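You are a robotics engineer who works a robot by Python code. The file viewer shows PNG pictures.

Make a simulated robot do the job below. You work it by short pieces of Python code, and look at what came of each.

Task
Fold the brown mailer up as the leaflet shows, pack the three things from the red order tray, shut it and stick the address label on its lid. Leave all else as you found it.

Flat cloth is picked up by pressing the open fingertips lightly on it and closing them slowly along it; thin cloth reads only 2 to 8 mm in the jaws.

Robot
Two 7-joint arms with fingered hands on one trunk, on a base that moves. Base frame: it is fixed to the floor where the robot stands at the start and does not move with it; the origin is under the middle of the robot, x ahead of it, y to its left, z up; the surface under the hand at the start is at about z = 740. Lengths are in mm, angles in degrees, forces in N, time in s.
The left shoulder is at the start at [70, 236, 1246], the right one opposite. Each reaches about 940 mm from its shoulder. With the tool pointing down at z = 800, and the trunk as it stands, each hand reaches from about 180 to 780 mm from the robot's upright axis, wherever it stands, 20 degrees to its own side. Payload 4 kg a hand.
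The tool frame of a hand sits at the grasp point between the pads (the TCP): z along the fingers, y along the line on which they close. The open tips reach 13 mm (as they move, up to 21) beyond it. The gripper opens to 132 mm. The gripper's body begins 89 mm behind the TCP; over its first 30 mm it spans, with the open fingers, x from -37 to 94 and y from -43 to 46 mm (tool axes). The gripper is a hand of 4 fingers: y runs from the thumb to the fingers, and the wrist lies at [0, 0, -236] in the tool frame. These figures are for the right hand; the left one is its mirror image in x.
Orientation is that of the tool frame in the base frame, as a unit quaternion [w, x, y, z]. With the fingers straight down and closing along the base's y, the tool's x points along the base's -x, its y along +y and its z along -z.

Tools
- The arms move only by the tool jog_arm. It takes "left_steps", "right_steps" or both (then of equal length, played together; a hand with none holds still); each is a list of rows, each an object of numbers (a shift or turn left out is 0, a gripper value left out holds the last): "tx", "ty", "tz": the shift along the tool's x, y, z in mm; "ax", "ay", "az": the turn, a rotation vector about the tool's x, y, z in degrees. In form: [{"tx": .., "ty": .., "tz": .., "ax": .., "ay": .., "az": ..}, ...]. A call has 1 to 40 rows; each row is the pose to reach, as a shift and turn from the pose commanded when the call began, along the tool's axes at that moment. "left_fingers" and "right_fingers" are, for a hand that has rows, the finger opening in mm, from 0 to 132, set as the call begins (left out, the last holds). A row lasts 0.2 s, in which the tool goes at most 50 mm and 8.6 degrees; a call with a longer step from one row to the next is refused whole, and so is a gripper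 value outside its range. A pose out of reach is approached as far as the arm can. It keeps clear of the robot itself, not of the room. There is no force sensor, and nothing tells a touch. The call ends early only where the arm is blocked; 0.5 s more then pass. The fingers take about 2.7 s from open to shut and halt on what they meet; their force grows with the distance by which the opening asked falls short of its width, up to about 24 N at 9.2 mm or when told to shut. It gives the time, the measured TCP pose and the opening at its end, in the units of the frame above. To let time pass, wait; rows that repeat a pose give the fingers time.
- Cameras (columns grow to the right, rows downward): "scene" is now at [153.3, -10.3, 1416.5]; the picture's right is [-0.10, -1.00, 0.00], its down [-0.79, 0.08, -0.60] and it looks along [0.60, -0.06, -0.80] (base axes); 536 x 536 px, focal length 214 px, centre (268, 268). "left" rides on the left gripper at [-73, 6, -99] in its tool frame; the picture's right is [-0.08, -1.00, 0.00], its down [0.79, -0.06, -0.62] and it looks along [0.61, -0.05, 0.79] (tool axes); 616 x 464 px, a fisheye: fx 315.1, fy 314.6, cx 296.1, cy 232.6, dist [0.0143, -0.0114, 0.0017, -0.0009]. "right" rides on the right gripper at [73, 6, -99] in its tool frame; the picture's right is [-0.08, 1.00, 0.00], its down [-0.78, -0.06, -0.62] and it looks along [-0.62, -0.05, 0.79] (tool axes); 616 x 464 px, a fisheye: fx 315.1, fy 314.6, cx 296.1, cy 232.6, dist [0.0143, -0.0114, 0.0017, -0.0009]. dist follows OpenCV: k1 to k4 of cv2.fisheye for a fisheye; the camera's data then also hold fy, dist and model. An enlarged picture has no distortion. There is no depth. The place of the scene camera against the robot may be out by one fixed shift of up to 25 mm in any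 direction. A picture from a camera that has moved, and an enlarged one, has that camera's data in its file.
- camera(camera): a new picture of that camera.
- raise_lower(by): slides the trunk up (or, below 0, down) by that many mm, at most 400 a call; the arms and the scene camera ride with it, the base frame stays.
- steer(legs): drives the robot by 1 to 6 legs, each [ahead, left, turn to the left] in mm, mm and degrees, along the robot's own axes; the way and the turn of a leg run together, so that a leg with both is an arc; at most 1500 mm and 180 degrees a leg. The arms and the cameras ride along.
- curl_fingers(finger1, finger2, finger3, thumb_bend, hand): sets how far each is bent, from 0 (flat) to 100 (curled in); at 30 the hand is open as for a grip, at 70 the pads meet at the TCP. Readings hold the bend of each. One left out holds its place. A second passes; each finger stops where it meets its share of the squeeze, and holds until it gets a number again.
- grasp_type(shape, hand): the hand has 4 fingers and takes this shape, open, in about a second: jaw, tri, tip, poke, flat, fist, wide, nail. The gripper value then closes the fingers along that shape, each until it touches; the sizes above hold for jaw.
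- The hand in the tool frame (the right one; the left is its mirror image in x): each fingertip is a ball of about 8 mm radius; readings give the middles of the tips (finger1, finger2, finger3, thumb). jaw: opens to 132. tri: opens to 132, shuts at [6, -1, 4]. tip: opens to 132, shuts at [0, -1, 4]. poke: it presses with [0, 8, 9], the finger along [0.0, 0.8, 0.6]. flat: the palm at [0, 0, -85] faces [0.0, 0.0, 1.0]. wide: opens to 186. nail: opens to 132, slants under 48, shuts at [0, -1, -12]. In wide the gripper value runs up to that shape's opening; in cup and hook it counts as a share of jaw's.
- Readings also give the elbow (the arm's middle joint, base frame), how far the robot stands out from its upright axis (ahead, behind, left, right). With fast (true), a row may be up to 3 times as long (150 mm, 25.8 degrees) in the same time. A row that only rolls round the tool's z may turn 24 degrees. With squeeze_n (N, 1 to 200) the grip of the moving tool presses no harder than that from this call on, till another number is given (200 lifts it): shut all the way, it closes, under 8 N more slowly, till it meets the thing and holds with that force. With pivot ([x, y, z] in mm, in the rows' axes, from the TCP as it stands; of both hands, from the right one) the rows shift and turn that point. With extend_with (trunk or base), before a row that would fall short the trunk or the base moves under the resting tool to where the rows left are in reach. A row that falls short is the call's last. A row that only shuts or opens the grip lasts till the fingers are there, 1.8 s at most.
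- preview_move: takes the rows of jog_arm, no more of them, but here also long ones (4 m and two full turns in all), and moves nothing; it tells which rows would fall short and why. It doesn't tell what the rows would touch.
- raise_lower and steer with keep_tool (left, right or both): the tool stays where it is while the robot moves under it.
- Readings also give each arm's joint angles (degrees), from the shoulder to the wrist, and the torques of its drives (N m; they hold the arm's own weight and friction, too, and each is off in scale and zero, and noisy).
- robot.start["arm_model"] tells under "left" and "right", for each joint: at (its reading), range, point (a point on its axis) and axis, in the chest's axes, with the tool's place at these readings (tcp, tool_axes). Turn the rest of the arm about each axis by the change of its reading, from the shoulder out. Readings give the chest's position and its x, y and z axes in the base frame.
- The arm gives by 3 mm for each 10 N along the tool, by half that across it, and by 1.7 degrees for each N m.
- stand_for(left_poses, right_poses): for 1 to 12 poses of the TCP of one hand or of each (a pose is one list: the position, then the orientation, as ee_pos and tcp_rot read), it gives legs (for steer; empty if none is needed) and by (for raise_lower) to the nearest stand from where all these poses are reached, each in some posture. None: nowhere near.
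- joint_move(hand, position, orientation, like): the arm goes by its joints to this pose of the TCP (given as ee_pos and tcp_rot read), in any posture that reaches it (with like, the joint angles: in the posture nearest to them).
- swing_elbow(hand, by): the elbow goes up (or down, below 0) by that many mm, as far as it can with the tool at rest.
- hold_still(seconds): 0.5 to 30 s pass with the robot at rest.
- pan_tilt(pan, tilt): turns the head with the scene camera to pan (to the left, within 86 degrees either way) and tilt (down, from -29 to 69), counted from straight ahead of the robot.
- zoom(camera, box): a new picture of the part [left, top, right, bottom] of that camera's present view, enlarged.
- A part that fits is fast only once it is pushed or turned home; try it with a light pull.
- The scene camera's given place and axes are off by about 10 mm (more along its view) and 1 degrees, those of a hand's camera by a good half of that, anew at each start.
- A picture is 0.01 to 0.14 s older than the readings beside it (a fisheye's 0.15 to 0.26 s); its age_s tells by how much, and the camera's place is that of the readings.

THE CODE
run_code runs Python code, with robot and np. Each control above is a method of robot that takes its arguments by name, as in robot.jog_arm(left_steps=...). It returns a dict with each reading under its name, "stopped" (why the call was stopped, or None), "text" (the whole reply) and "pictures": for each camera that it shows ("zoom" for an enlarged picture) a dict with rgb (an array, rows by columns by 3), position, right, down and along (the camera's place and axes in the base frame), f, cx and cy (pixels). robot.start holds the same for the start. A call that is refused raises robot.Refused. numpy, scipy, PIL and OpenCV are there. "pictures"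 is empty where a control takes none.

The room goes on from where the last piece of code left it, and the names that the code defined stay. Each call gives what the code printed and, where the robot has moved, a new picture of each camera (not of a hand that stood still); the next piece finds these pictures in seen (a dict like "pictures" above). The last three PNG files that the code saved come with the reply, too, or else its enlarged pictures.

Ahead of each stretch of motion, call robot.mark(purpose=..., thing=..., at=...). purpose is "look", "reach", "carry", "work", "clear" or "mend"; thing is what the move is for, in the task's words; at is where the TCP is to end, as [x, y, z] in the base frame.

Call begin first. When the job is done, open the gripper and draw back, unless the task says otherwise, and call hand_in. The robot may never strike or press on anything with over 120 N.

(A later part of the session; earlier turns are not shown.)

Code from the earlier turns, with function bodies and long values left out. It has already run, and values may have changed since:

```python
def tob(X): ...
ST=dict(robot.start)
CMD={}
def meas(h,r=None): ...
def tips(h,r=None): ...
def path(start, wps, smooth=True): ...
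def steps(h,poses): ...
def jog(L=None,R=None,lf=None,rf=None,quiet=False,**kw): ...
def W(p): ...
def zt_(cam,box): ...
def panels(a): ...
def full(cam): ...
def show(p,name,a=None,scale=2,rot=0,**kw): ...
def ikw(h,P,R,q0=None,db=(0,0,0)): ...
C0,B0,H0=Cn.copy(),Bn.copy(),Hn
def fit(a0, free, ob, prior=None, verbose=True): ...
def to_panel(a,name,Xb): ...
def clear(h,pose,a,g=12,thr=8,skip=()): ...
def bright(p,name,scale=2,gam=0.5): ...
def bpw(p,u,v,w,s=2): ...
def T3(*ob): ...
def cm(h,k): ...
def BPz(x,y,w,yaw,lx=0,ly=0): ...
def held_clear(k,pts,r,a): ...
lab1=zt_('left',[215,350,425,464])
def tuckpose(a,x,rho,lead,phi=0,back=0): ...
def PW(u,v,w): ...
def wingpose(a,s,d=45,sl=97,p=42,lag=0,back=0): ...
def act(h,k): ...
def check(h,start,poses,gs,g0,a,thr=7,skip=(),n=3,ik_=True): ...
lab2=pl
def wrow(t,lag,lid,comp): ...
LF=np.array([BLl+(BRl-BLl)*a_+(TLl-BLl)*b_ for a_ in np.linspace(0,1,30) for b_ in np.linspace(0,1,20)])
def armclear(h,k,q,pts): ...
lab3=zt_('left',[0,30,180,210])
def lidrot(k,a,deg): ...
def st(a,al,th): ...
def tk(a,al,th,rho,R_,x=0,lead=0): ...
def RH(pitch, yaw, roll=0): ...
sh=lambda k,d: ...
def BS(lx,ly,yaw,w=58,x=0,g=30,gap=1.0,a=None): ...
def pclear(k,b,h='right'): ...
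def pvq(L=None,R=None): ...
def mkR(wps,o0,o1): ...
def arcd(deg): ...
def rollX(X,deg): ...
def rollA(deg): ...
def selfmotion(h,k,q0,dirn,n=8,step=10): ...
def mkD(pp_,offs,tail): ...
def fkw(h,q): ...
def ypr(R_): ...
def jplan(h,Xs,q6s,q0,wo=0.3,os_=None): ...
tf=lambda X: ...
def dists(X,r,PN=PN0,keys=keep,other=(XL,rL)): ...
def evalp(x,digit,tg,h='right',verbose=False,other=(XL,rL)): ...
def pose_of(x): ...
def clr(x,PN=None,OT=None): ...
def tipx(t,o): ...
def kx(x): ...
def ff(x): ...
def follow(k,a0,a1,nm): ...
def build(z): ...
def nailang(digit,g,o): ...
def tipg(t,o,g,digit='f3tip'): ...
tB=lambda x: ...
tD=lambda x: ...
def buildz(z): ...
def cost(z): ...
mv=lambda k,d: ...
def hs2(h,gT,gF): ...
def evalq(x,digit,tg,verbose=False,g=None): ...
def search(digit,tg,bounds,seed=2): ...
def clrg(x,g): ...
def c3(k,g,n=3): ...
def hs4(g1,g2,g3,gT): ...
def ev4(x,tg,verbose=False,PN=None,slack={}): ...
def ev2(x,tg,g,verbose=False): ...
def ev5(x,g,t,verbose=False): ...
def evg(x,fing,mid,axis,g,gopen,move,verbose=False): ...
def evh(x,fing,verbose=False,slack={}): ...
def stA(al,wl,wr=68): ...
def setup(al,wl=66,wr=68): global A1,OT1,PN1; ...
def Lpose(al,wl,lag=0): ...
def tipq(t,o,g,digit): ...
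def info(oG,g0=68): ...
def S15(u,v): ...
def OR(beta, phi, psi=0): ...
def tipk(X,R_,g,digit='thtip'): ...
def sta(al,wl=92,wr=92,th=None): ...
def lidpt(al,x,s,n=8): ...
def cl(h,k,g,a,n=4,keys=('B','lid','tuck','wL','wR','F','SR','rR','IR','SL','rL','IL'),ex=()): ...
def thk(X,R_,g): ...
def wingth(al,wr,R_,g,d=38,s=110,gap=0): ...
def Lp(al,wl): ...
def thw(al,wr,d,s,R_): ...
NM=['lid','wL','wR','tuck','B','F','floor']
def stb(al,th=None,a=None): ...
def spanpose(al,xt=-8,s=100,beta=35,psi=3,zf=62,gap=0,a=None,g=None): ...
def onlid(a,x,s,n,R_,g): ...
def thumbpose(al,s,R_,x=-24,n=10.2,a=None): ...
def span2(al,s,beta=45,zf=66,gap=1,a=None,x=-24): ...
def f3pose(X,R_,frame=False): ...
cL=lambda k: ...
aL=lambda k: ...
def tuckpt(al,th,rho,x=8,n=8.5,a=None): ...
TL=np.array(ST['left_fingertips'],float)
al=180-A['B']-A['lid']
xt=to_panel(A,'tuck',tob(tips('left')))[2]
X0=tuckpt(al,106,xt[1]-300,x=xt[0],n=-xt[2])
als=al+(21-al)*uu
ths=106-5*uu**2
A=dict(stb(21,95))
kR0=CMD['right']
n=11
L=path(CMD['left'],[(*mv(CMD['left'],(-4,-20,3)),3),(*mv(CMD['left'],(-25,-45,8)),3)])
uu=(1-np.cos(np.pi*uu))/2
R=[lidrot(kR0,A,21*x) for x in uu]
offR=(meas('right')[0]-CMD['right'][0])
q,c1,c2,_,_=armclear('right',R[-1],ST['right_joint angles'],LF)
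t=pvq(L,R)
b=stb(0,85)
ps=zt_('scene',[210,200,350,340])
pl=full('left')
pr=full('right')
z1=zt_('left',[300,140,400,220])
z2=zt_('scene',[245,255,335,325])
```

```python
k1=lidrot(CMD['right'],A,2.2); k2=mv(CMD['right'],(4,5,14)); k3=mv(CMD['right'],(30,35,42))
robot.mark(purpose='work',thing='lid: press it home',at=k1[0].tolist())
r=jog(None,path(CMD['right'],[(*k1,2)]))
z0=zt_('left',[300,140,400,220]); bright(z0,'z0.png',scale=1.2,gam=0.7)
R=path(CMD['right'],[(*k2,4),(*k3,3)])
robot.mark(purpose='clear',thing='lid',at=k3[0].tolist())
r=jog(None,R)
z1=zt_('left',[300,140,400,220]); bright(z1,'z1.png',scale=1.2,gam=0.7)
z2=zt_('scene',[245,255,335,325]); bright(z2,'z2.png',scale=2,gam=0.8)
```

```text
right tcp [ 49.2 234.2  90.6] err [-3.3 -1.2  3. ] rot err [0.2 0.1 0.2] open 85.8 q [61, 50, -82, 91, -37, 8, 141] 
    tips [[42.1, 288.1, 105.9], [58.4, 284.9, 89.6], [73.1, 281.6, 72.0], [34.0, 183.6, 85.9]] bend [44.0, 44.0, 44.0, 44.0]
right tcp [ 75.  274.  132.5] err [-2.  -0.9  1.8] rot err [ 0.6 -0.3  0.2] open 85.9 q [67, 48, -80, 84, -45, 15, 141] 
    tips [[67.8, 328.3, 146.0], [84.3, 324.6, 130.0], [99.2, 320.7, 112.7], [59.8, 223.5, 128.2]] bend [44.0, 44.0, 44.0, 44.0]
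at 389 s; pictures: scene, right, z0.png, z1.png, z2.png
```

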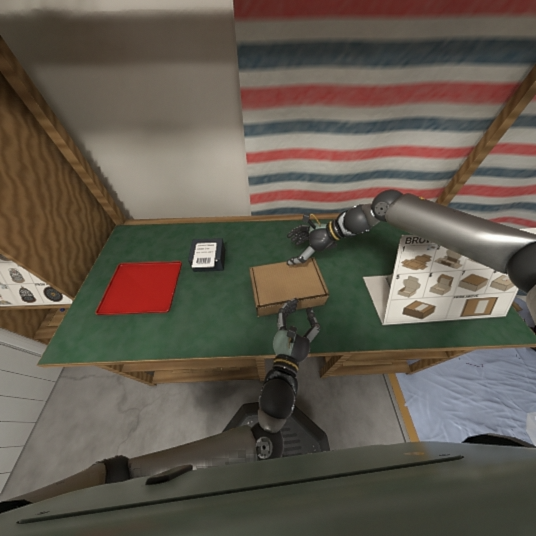

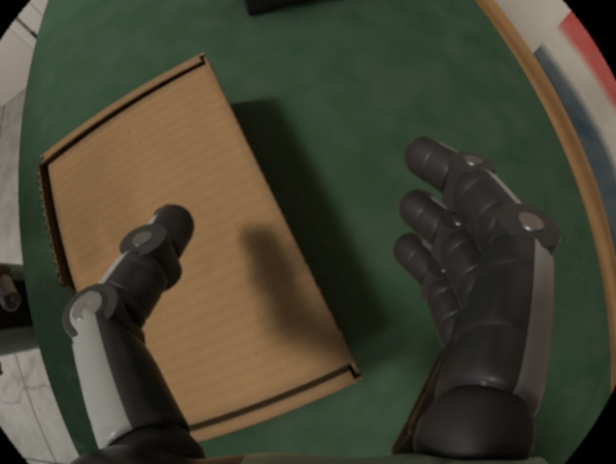

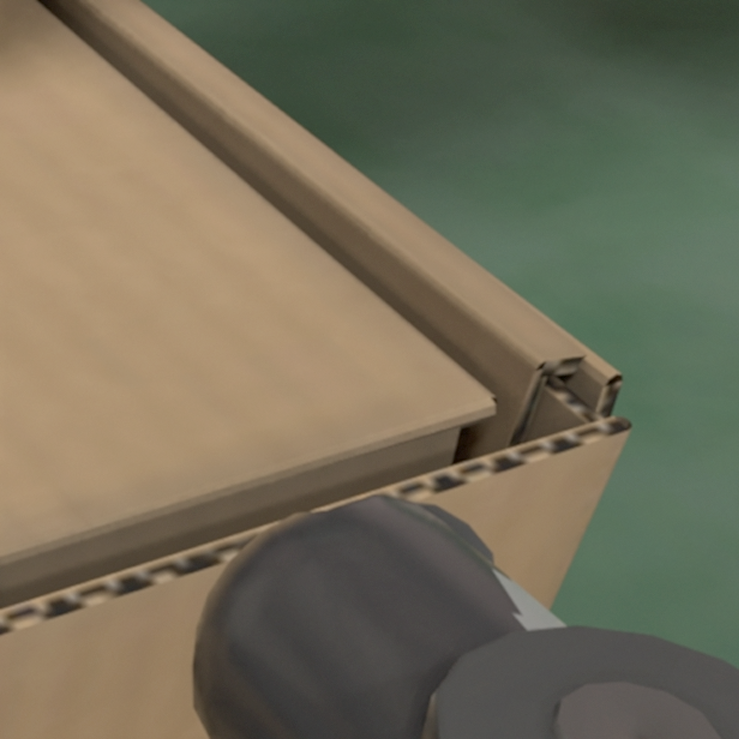

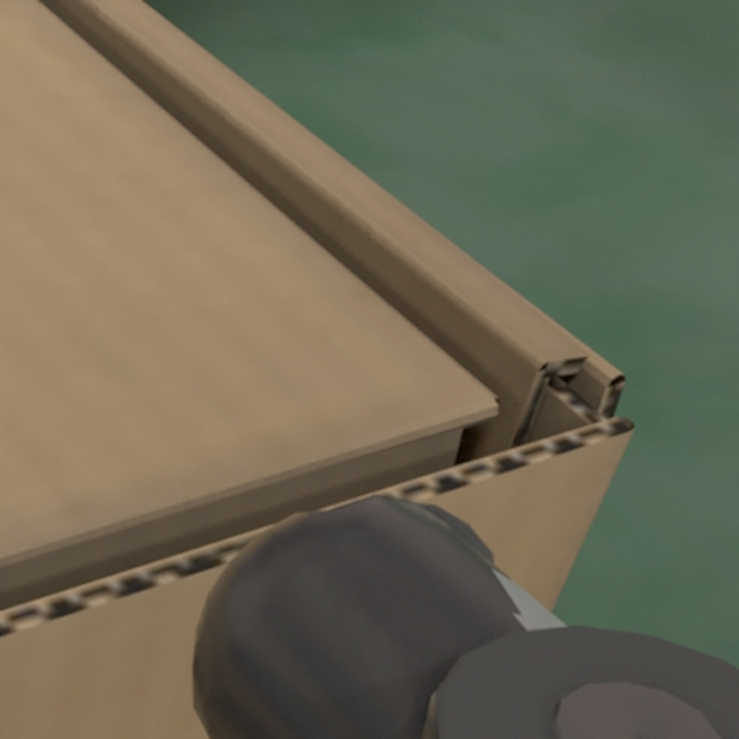

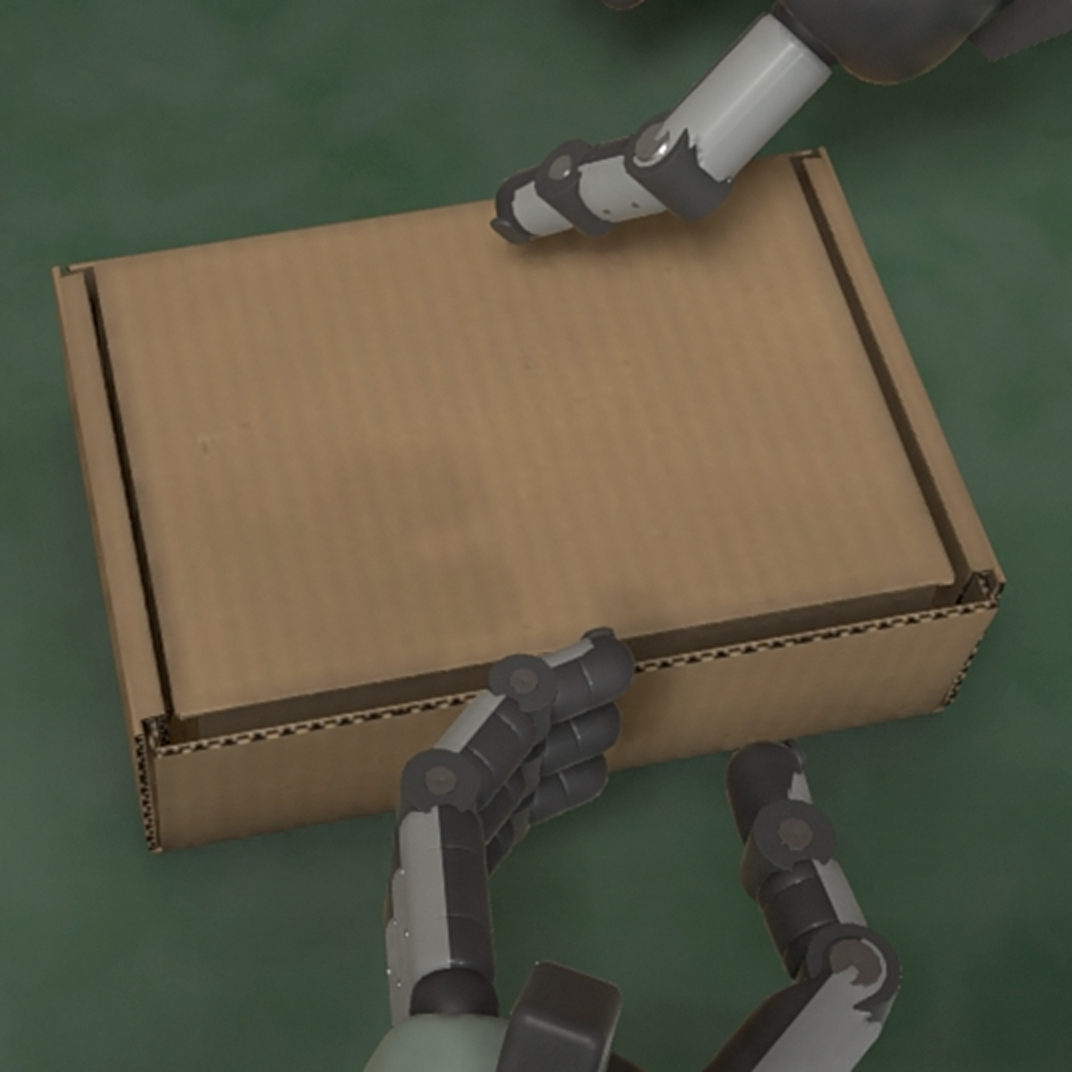

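```python
ob=[(z2,2,'F',-114.5,-150.5,158,750),(z2,2,'floor',-114.5,-76,162,849),(z2,2,'F',114.5,-150.5,992,603),(z2,2,'floor',114.5,-76,938,708),(z2,2,'lid',-107,300,177,716),(z2,2,'lid',107,300,951,583),(z2,2,'B',-114.5,151,69,267),(z2,2,'B',114.5,151,816,152)]
A=fit(stb(-1.5,85),['u','v','yaw','B','F'],ob,prior={'F':3,'B':4}); A=dict(A,lid=180-A['B']+1.5); AF=dict(A); Tb=panels(A)['floor'][0][:3,:3]
zl=zt_('scene',[385,285,515,330]); show(zl,'leaf.png',scale=2.2)
zd=zt_('scene',[182,230,232,280]); show(zd,'disp.png',scale=1.6)
zl2=zt_('left',[520,130,616,250]); show(zl2,'leaf2.png',scale=1.5)
```

```text
{'u': 54.2, 'v': 186.8, 'yaw': 8.4, 'B': 88.7, 'F': 85.5} res [0.4, 1.0, 0.6, 2.0, 0.6, 0.2, 0.9, 1.3]
at 389 s; pictures: leaf.png, disp.png, leaf2.png
```

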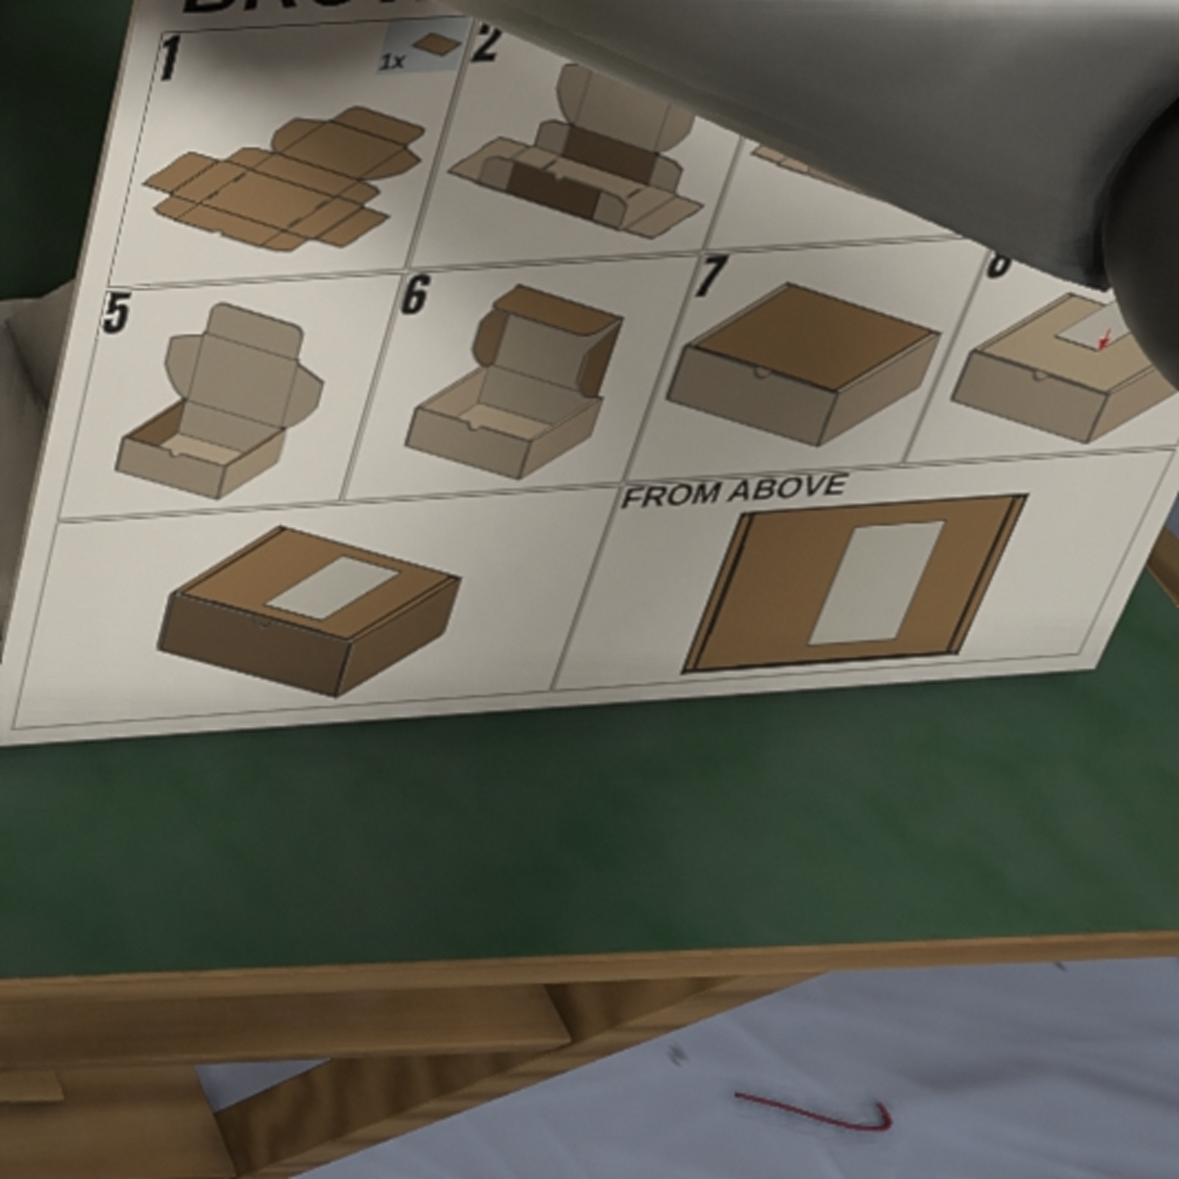

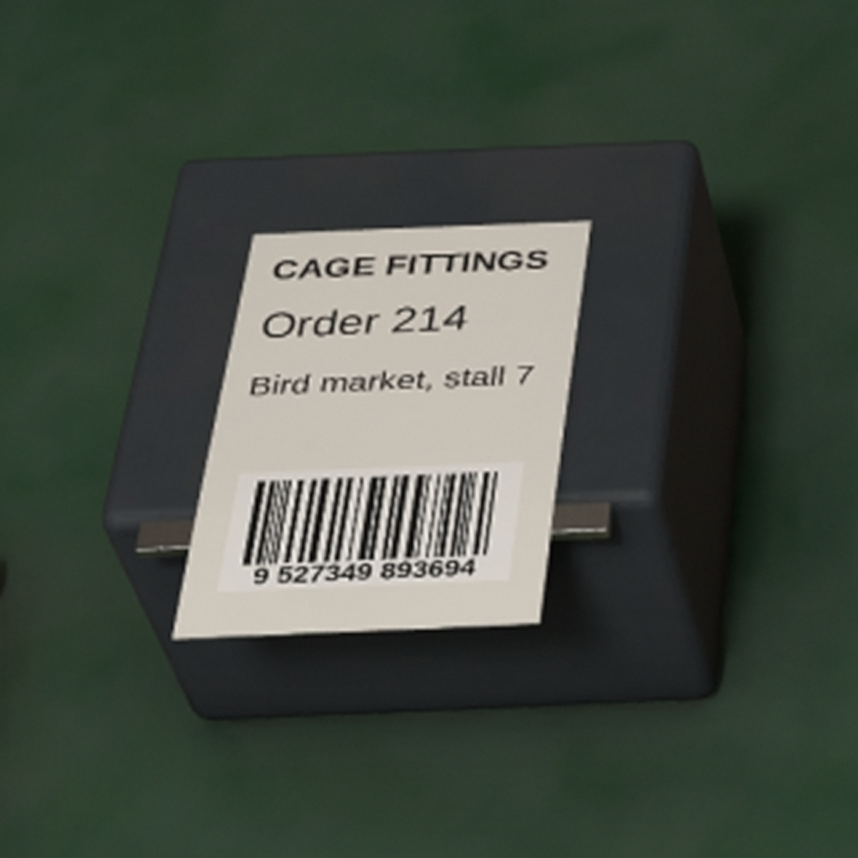

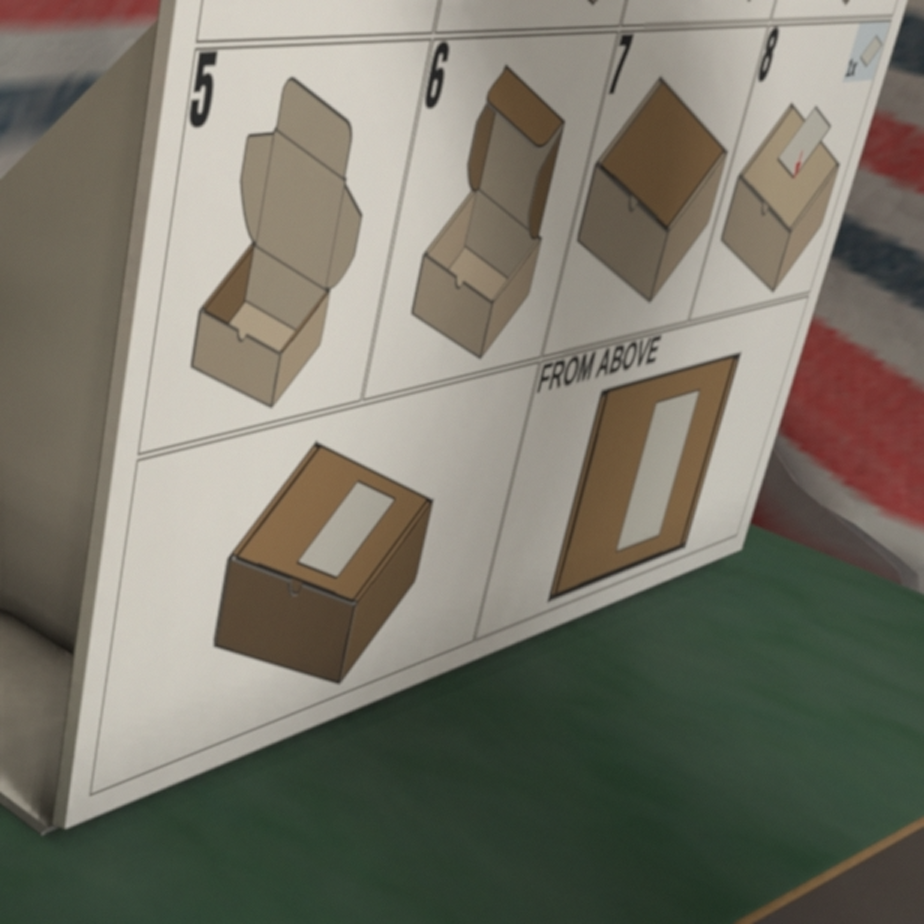

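```python
def s2(u,v,s): return ((u+.5)/s*2-.5,(v+.5)/s*2-.5)
for nm,pz,o in [('FL',(172,638),[(lab1,161,517),(lab3,547,1188),(lab2,527,614)]),('FR',(541,624),[(lab1,138,721),(lab3,892,1185),(lab2,575,447)]),('BL',(252,234),[(lab1,1050,580),(lab3,562,809)]),('BR',(592,220),[(lab1,851,761),(lab3,876,862)])]:
    print(nm,T3((zd,*s2(*pz,1.6)),*o),bpw(zd,*pz,72,1.6).round(1))
print('bar',bpw(zd,137,552,70,1.6).round(1),bpw(zd,609,536,70,1.6).round(1))
print('disp',bpw(zd,105,520,70,1.6).round(1),bpw(zd,660,500,70,1.6).round(1),bpw(zd,205,718,0,1.6).round(1),bpw(zd,718,697,0,1.6).round(1))
for roll in (90,-90):
    R_=RH(10,-25,roll); print(roll,'tool y',(B0.T@R_)[:,1].round(2))
    ql=ST['left_joint angles']
    for X,o in [((-100,100,120),(8,-22,180-(180-roll%360)/2)),((-243,273,72),(8,-25,roll)),((80,140,112),(20,-17,roll))]:
        ql,ep,er,el,wr=ikw('left',W(X),RH(*o),ql); print('  ',np.round(ql).astype(int).tolist(),ep,er,el,wr)
```

```text
FL ([-281.7, 259.8, 74.8], [0.9, 0.4, 2.0, 1.1]) [-282.  261.   72.]
FR ([-205.7, 261.0, 74.1], [1.3, 0.5, 1.2, 0.3]) [-205.3  261.2   72. ]
BL ([-283.8, 374.2, 75.7], [1.7, 0.8, 2.3]) [-283.7  376.2   72. ]
BR ([-207.0, 375.5, 75.4], [1.6, 0.6, 2.2]) [-206.7  377.    72. ]
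bar [-294.4  286.    70. ] [-194.   285.8   70. ]
disp [-302.8  295.2   70. ] [-184.   295.3   70. ] [-300.9  293.1    0. ] [-183.5  293.8    0. ]
90 tool y [-0.07 -0.16 -0.98]
   [-13, 32, -47, 118, 26, -9, 147] 0.0 0.0 [-426. -373.  203.] [-188. -117.  153.]
   [6, -7, 28, 81, -54, -11, 169] 0.0 0.0 [-240. -252.  165.] [-342.   61.  105.]
   [-11, -8, -48, 102, 32, -23, 162] 0.0 0.0 [-188. -357.  168.] [ 15. -72. 193.]
-90 tool y [0.07 0.16 0.98]
   [0, 39, -64, 118, 39, -12, 63] 0.0 0.0 [-461. -318.  220.] [-188. -117.  153.]
   [16, 41, -50, 86, 13, 6, 44] 0.0 0.0 [-481. -238.  246.] [-342.   61.  105.]
   [7, 4, -69, 101, 49, -32, -2] 0.0 0.0 [-262. -264.  162.] [ 15. -72. 193.]
at 389 s; pictures: none, as the robot has not moved
```

```python
RG=RH(5,-25,270); offL=(meas('left')[0]-CMD['left'][0]); zG=(B0.T@RG)[:,2]
XG=np.array([-244,268.5,74.5])   # TCP; tips are 4.5 further on
kG=(W(XG)-offL,RG); kP=(W(XG-42*zG)-offL,RG)
w1=(W((-70,35,128)),RH(6,-22,212)); w2=(W((-215,95,105)),RH(6,-24,245))
L=path(CMD['left'],[(*w1,5),(*w2,4),(*kP,5)])
ql=ST['left_joint angles']
for k in L:
    ql=ikw('left',*k,ql)[0]; print(tob(k[0]).round(),np.round(ql).astype(int).tolist(),cl('left',aL(k),27,A,1),clear('left',aL(k),A,27,15))
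t=pvq(L+[kG],None); print(t,steps('left',L))
```

```text
[ 53.  42. 126.] [-11, 14, -67, 110, 43, -5, 78] [(44, 'F', 'f3tip')] {}
[ 23.  32. 127.] [-13, 19, -66, 114, 43, -5, 73] [(48, 'wL', 'f30')] {}
[ -8.  27. 128.] [-13, 24, -66, 118, 42, -5, 69] [(41, 'wL', 'f3tip')] {}
[-39.  27. 128.] [-13, 30, -65, 120, 42, -5, 66] [(43, 'SL', 'f3tip')] {}
[-70.  35. 128.] [-12, 35, -64, 122, 42, -5, 64] [(50, 'wL', 'thtip')] {}
[-105.   49.  125.] [-10, 41, -62, 122, 41, -5, 63] [(47, 'rL', 'thtip')] {}
[-146.   66.  119.] [-7, 48, -61, 120, 40, -3, 63] [(77, 'table', 'palm')] {}
[-185.   82.  112.] [-6, 53, -60, 118, 38, -1, 62] [(66, 'table', 'th2')] {}
[-215.   95.  105.] [-4, 56, -59, 115, 37, 2, 59] [(56, 'table', 'th2')] {}
[-235.  110.  100.] [-3, 57, -57, 111, 35, 4, 58] [(49, 'table', 'th2')] {}
[-249.  134.   94.] [-1, 56, -56, 107, 32, 5, 56] [(42, 'table', 'th2')] {}
[-258.  163.   89.] [2, 54, -54, 103, 28, 7, 53] [(36, 'table', 'th2')] {}
[-261.  195.   84.] [5, 50, -51, 97, 23, 8, 49] [(30, 'table', 'th2')] {'tray': ('palm', 17)}
[-257.  229.   79.] [8, 46, -49, 92, 18, 9, 43] [(24, 'table', 'th2')] {'dispenser': ('thtip', 15), 'tray': ('palm', 8)}
every row is in reach (np.float64(44.7), np.float64(8.3))
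at 389 s; pictures: scene
```

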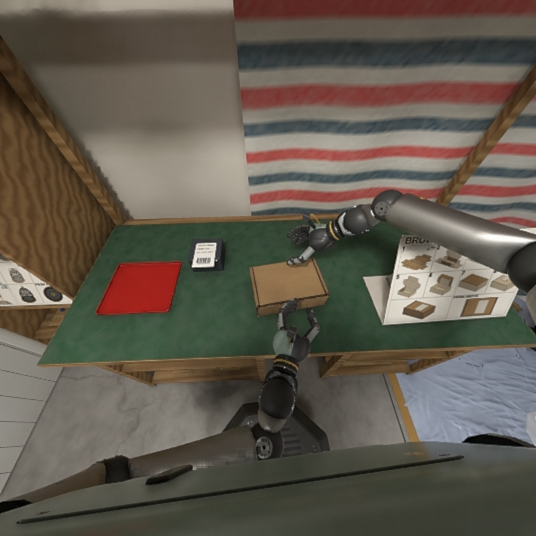

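```python
zt=zt_('scene',[90,245,200,325]); show(zt,'t.png',scale=1.5)
for u,v in [(181,263),(168,312)]:
    p=full('scene'); print([bpw(p,u,v,w,1).round() for w in (0,25,45)])
RG=RH(9,-23,270); zG=(B0.T@RG)[:,2]; kG=(W(XG)-offL,RG); kP=(W(XG-42*zG-[0,0,4])-offL,RG)
print(clear('left',aL(kP),A,27,25),clear('left',aL(kG),A,27,25))
```

```text
[array([-361.,  340.,    0.]), array([-349.,  320.,   25.]), array([-339.,  304.,   45.])]
[array([-362.,  124.,    0.]), array([-350.,  112.,   25.]), array([-340.,  102.,   45.])]
{'dispenser': ('f3tip', 16), 'tray': ('palm', 17)} {'table': ('th2', 24), 'dispenser': ('th0', -10), 'tray': ('palm', 27)}
at 389 s; pictures: t.png
```

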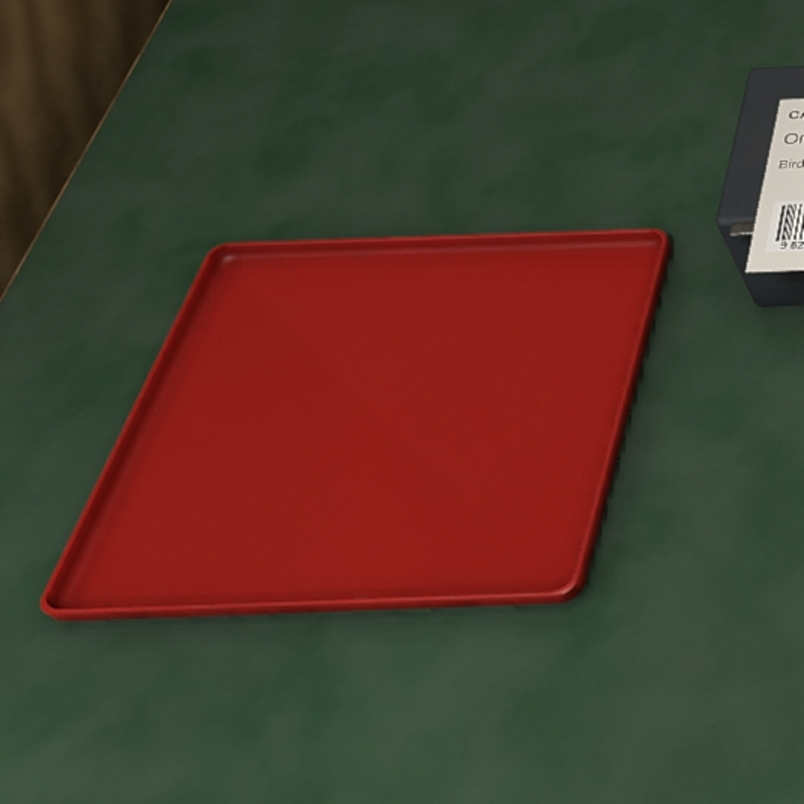

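```python
RG=RH(7,-24,270); zG=(B0.T@RG)[:,2]; kP=(W(XG-40*np.array([zG[0],zG[1],0])+[0,0,1])-offL,RG)
w1=(W((-70,35,128)),RH(6,-22,212)); w2=(W((-210,100,105)),RH(7,-23,245))
L=path(CMD['left'],[(*w1,5),(*w2,4),(*kP,5)]); t=pvq(L,None); print(t,steps('left',L)); assert 'every row' in t
robot.mark(purpose='reach',thing='address label',at=L[-1][0].tolist())
r=jog(L,None)
pl=full('left'); show(pl,'l.png',scale=2)
zd=zt_('scene',[175,230,245,300]); show(zd,'disp.png',scale=1.6)
```

```text
every row is in reach (np.float64(43.7), np.float64(8.3))
left tcp [-259.   230.7   75. ] err [-3.   0.1 -1. ] rot err [-0.1  0.   0. ] open 26.6 q [30, 53, -83, 92, 38, 1, 56] 
    tips [[-235.6, 227.5, 95.7], [-255.2, 237.4, 94.5], [-277.3, 246.8, 96.7], [-258.6, 230.9, 52.4]] bend [62.0, 62.0, 62.0, 62.0]
at 393 s; pictures: scene, left, l.png, disp.png
```

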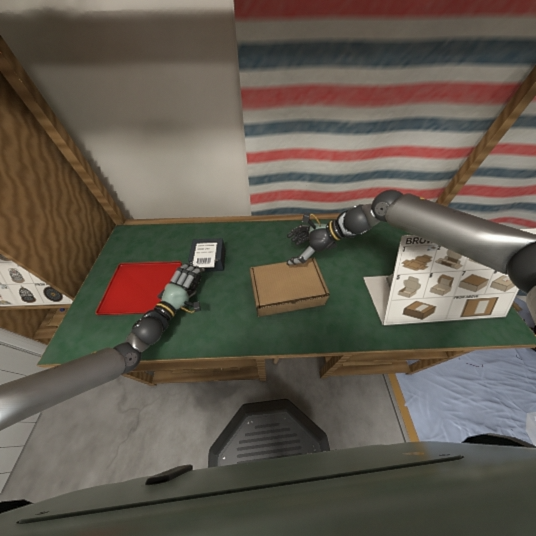

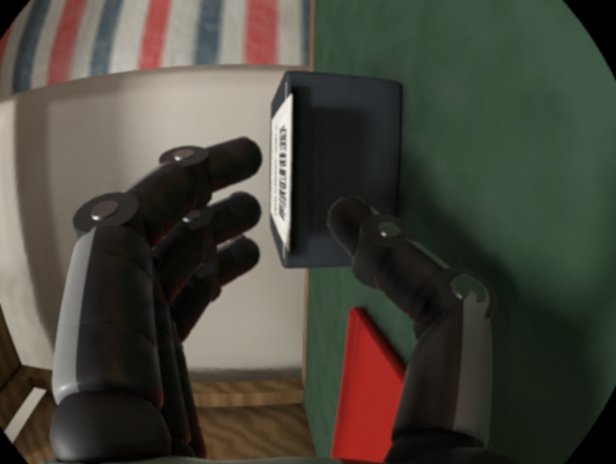

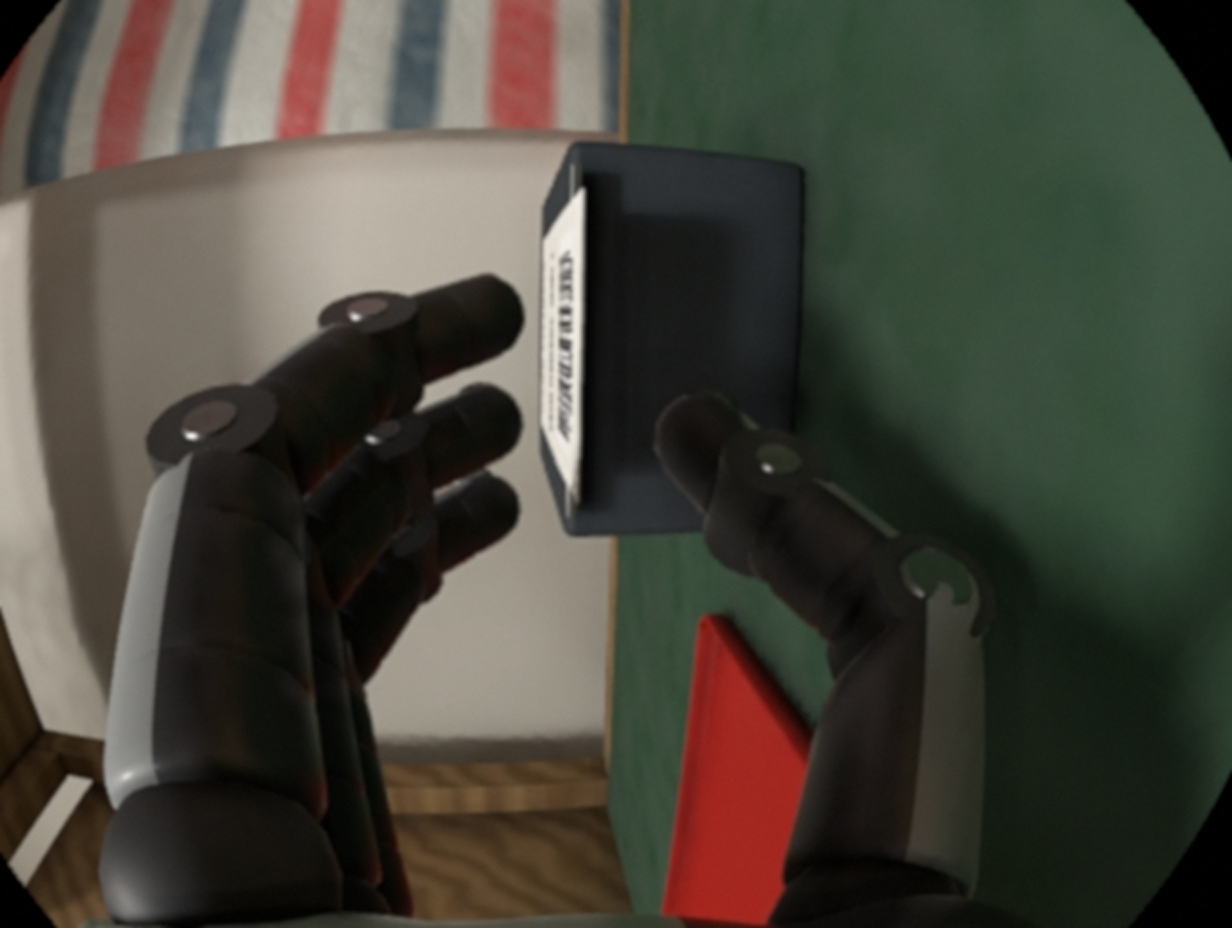

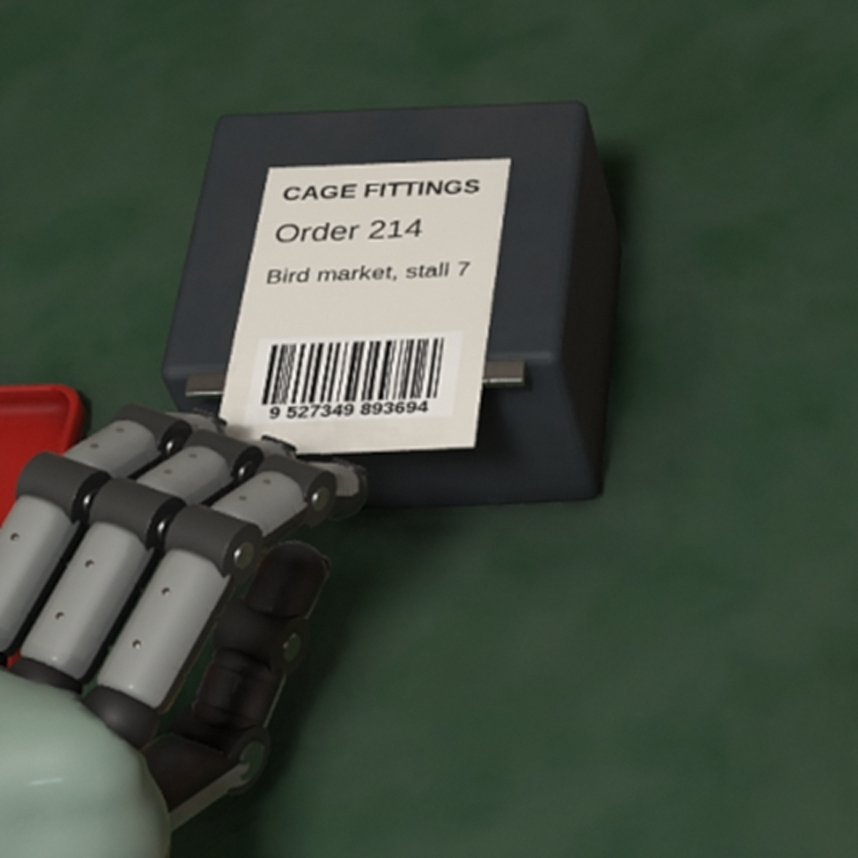

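```python
zz=zt_('left',[225,60,365,280]); bright(zz,'z.png',scale=1.6,gam=0.6)
print(T3((zd,*s2(475,447,1.6)),(pl,584,188)),T3((zd,*s2(511,159,1.6)),(pl,544,238)))
print('bar',T3((zd,*s2(523,384,1.6)),(pl,574,166)))
```

```text
([-204.4, 260.0, 73.2], [0.6, 0.6]) ([-204.4, 373.2, 74.7], [1.6, 1.6])
bar ([-193.3, 283.7, 72.7], [0.2, 0.2])
at 393 s; pictures: z.png
```

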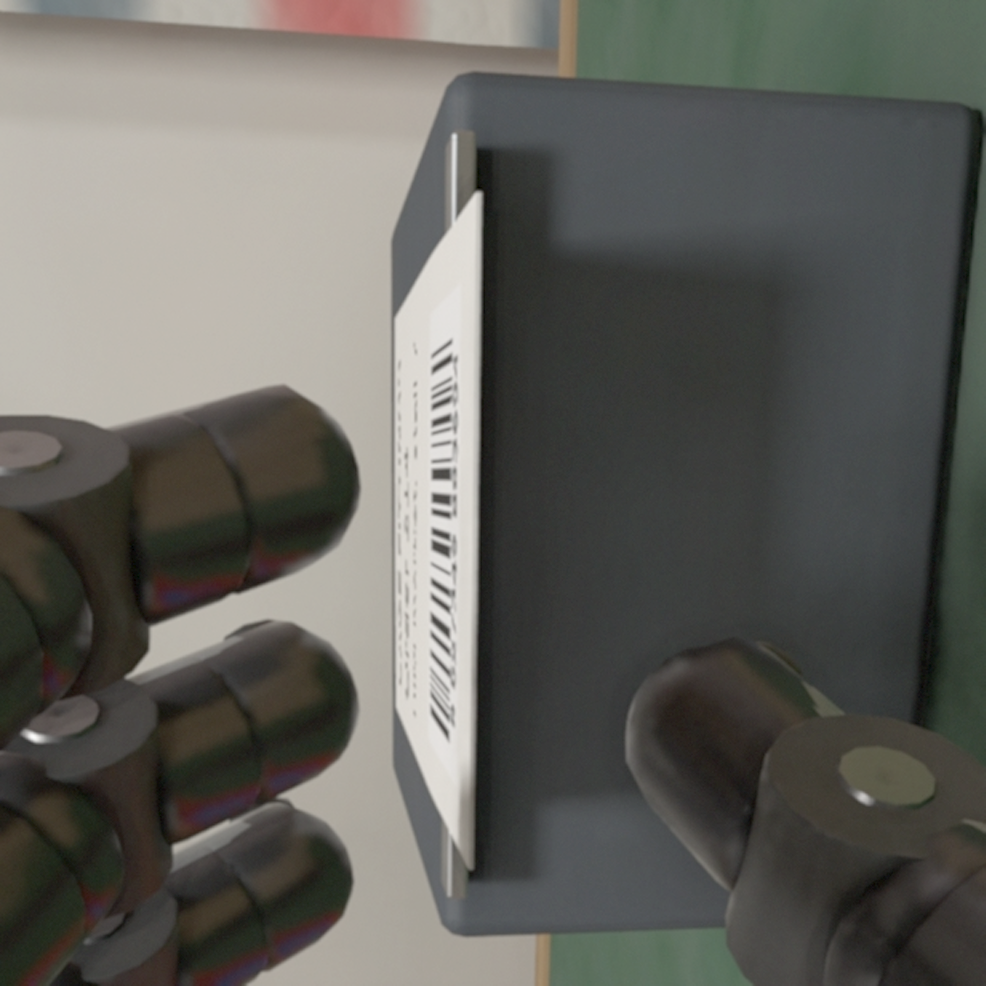

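```python
k1=sh(CMD['left'],(13.5,36.5,0))
robot.mark(purpose='reach',thing='address label',at=k1[0].tolist())
r=jog(path(CMD['left'],[(*sh(CMD['left'],(10.5,28,0)),2),(*k1,2)]),None)
r=jog([k1],None,lf=0,squeeze_n=10)
zz=zt_('left',[190,60,410,330]); bright(zz,'z.png',scale=1.6,gam=0.6)
zd=zt_('scene',[175,230,245,300]); show(zd,'disp.png',scale=1.6)
```

```text
left tcp [-246.1  268.9   74.5] err [-3.7  1.7 -1.5] rot err [-0.2  0.1  0.1] open 26.6 q [33, 48, -83, 87, 34, 0, 58] 
    tips [[-222.7, 265.7, 95.1], [-242.3, 275.6, 94.0], [-264.5, 285.0, 96.2], [-245.8, 269.0, 51.9]] bend [62.0, 62.0, 62.0, 62.0]
left tcp [-246.5  268.5   76.3] err [-4.   1.3  0.3] rot err [-0.2  0.1  0.1] open 0.2 q [33, 48, -83, 87, 34, 0, 58] 
    tips [[-223.0, 264.9, 81.7], [-244.7, 274.1, 81.9], [-264.5, 283.5, 81.5], [-246.5, 271.5, 65.5]] bend [71.0, 71.0, 71.0, 70.0]
at 395 s; pictures: scene, left, z.png, disp.png
```

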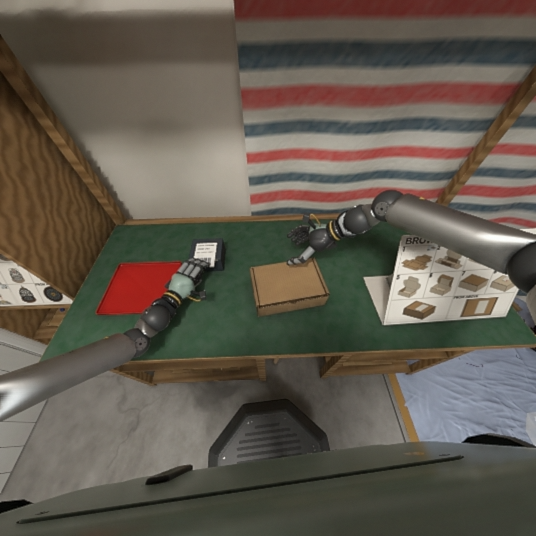

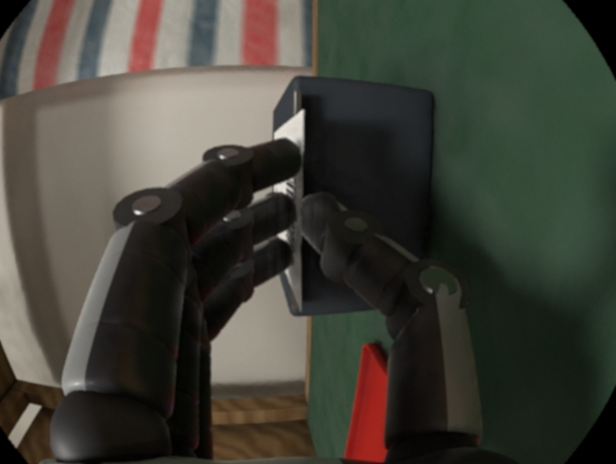

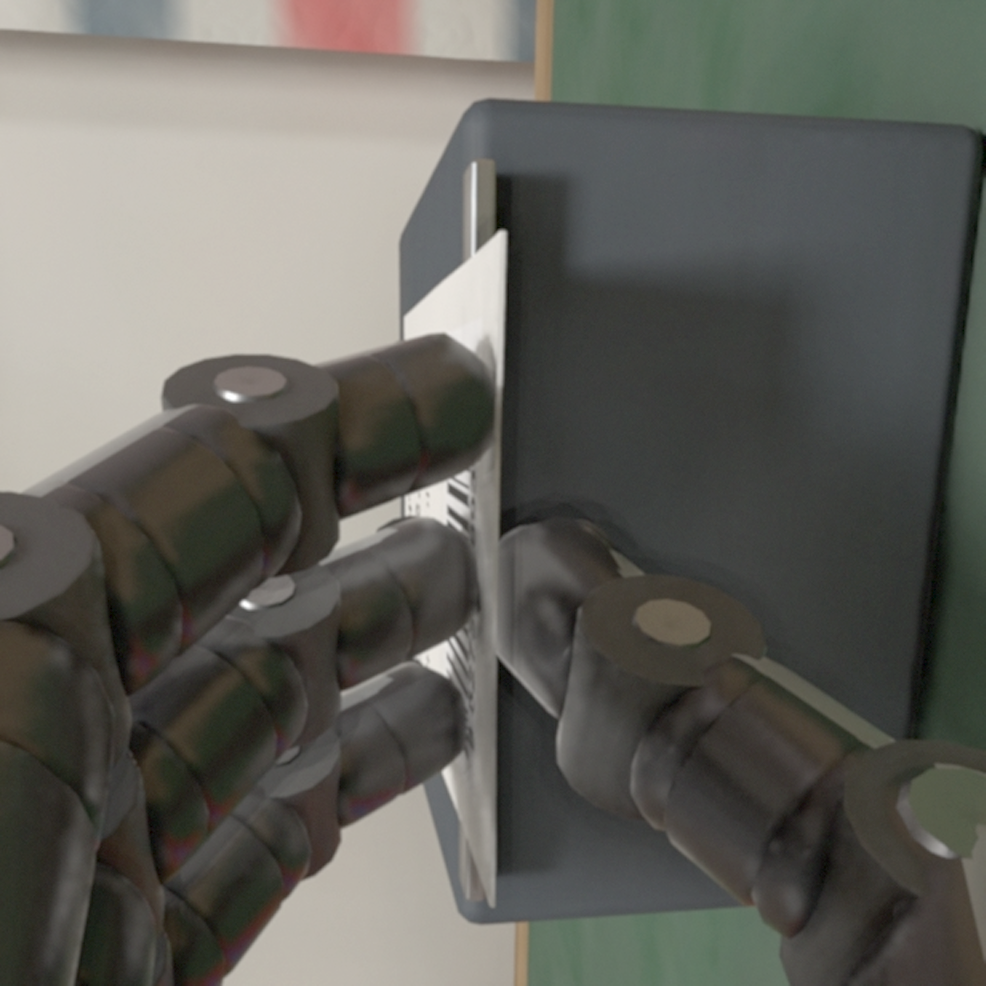

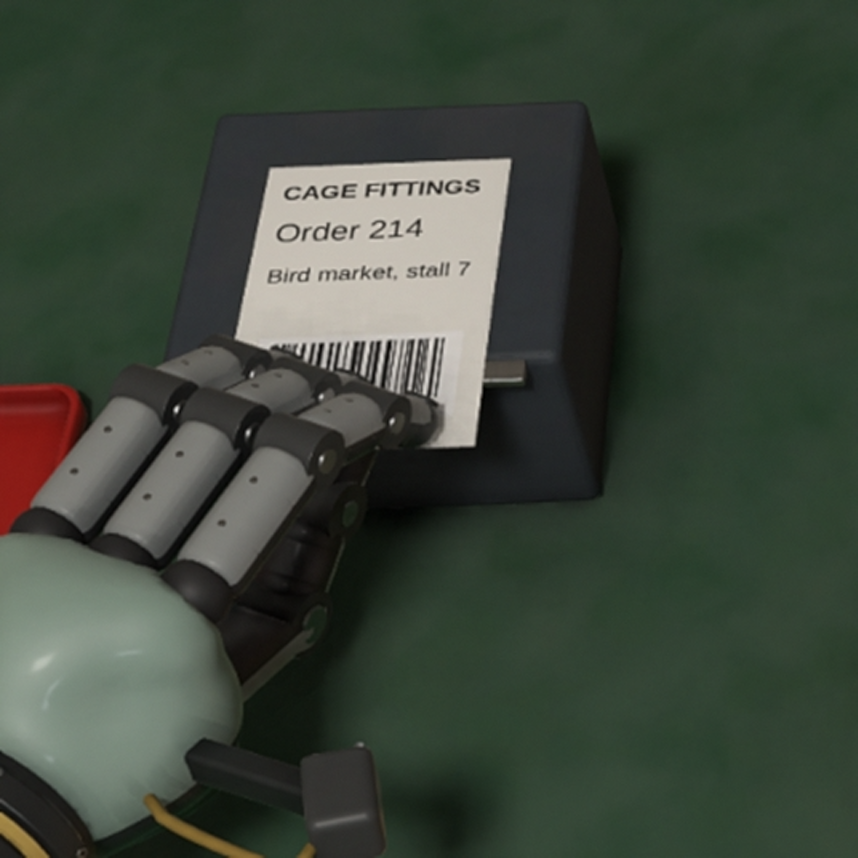

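```python
k1=sh(CMD['left'],(0,0,20))
robot.mark(purpose='carry',thing='address label: peel it off the dispenser',at=k1[0].tolist())
r=jog(path(CMD['left'],[(*sh(CMD['left'],(0,0,5)),2),(*k1,3)]),None)
zz=zt_('left',[190,60,460,330]); bright(zz,'z.png',scale=1.6,gam=0.6)
zd=zt_('scene',[175,225,245,295]); show(zd,'disp.png',scale=1.6)
```

```text
left tcp [-247.7  268.    95.3] err [-5.3  0.9 -0.7] rot err [-0.4  0.2  0.1] open 0.2 q [34, 50, -82, 91, 33, -2, 57] 
    tips [[-225.0, 262.3, 95.0], [-246.0, 273.6, 100.9], [-266.9, 281.1, 95.5], [-247.2, 268.5, 87.0]] bend [73.0, 71.0, 73.0, 71.0]
at 397 s; pictures: scene, left, z.png, disp.png
```

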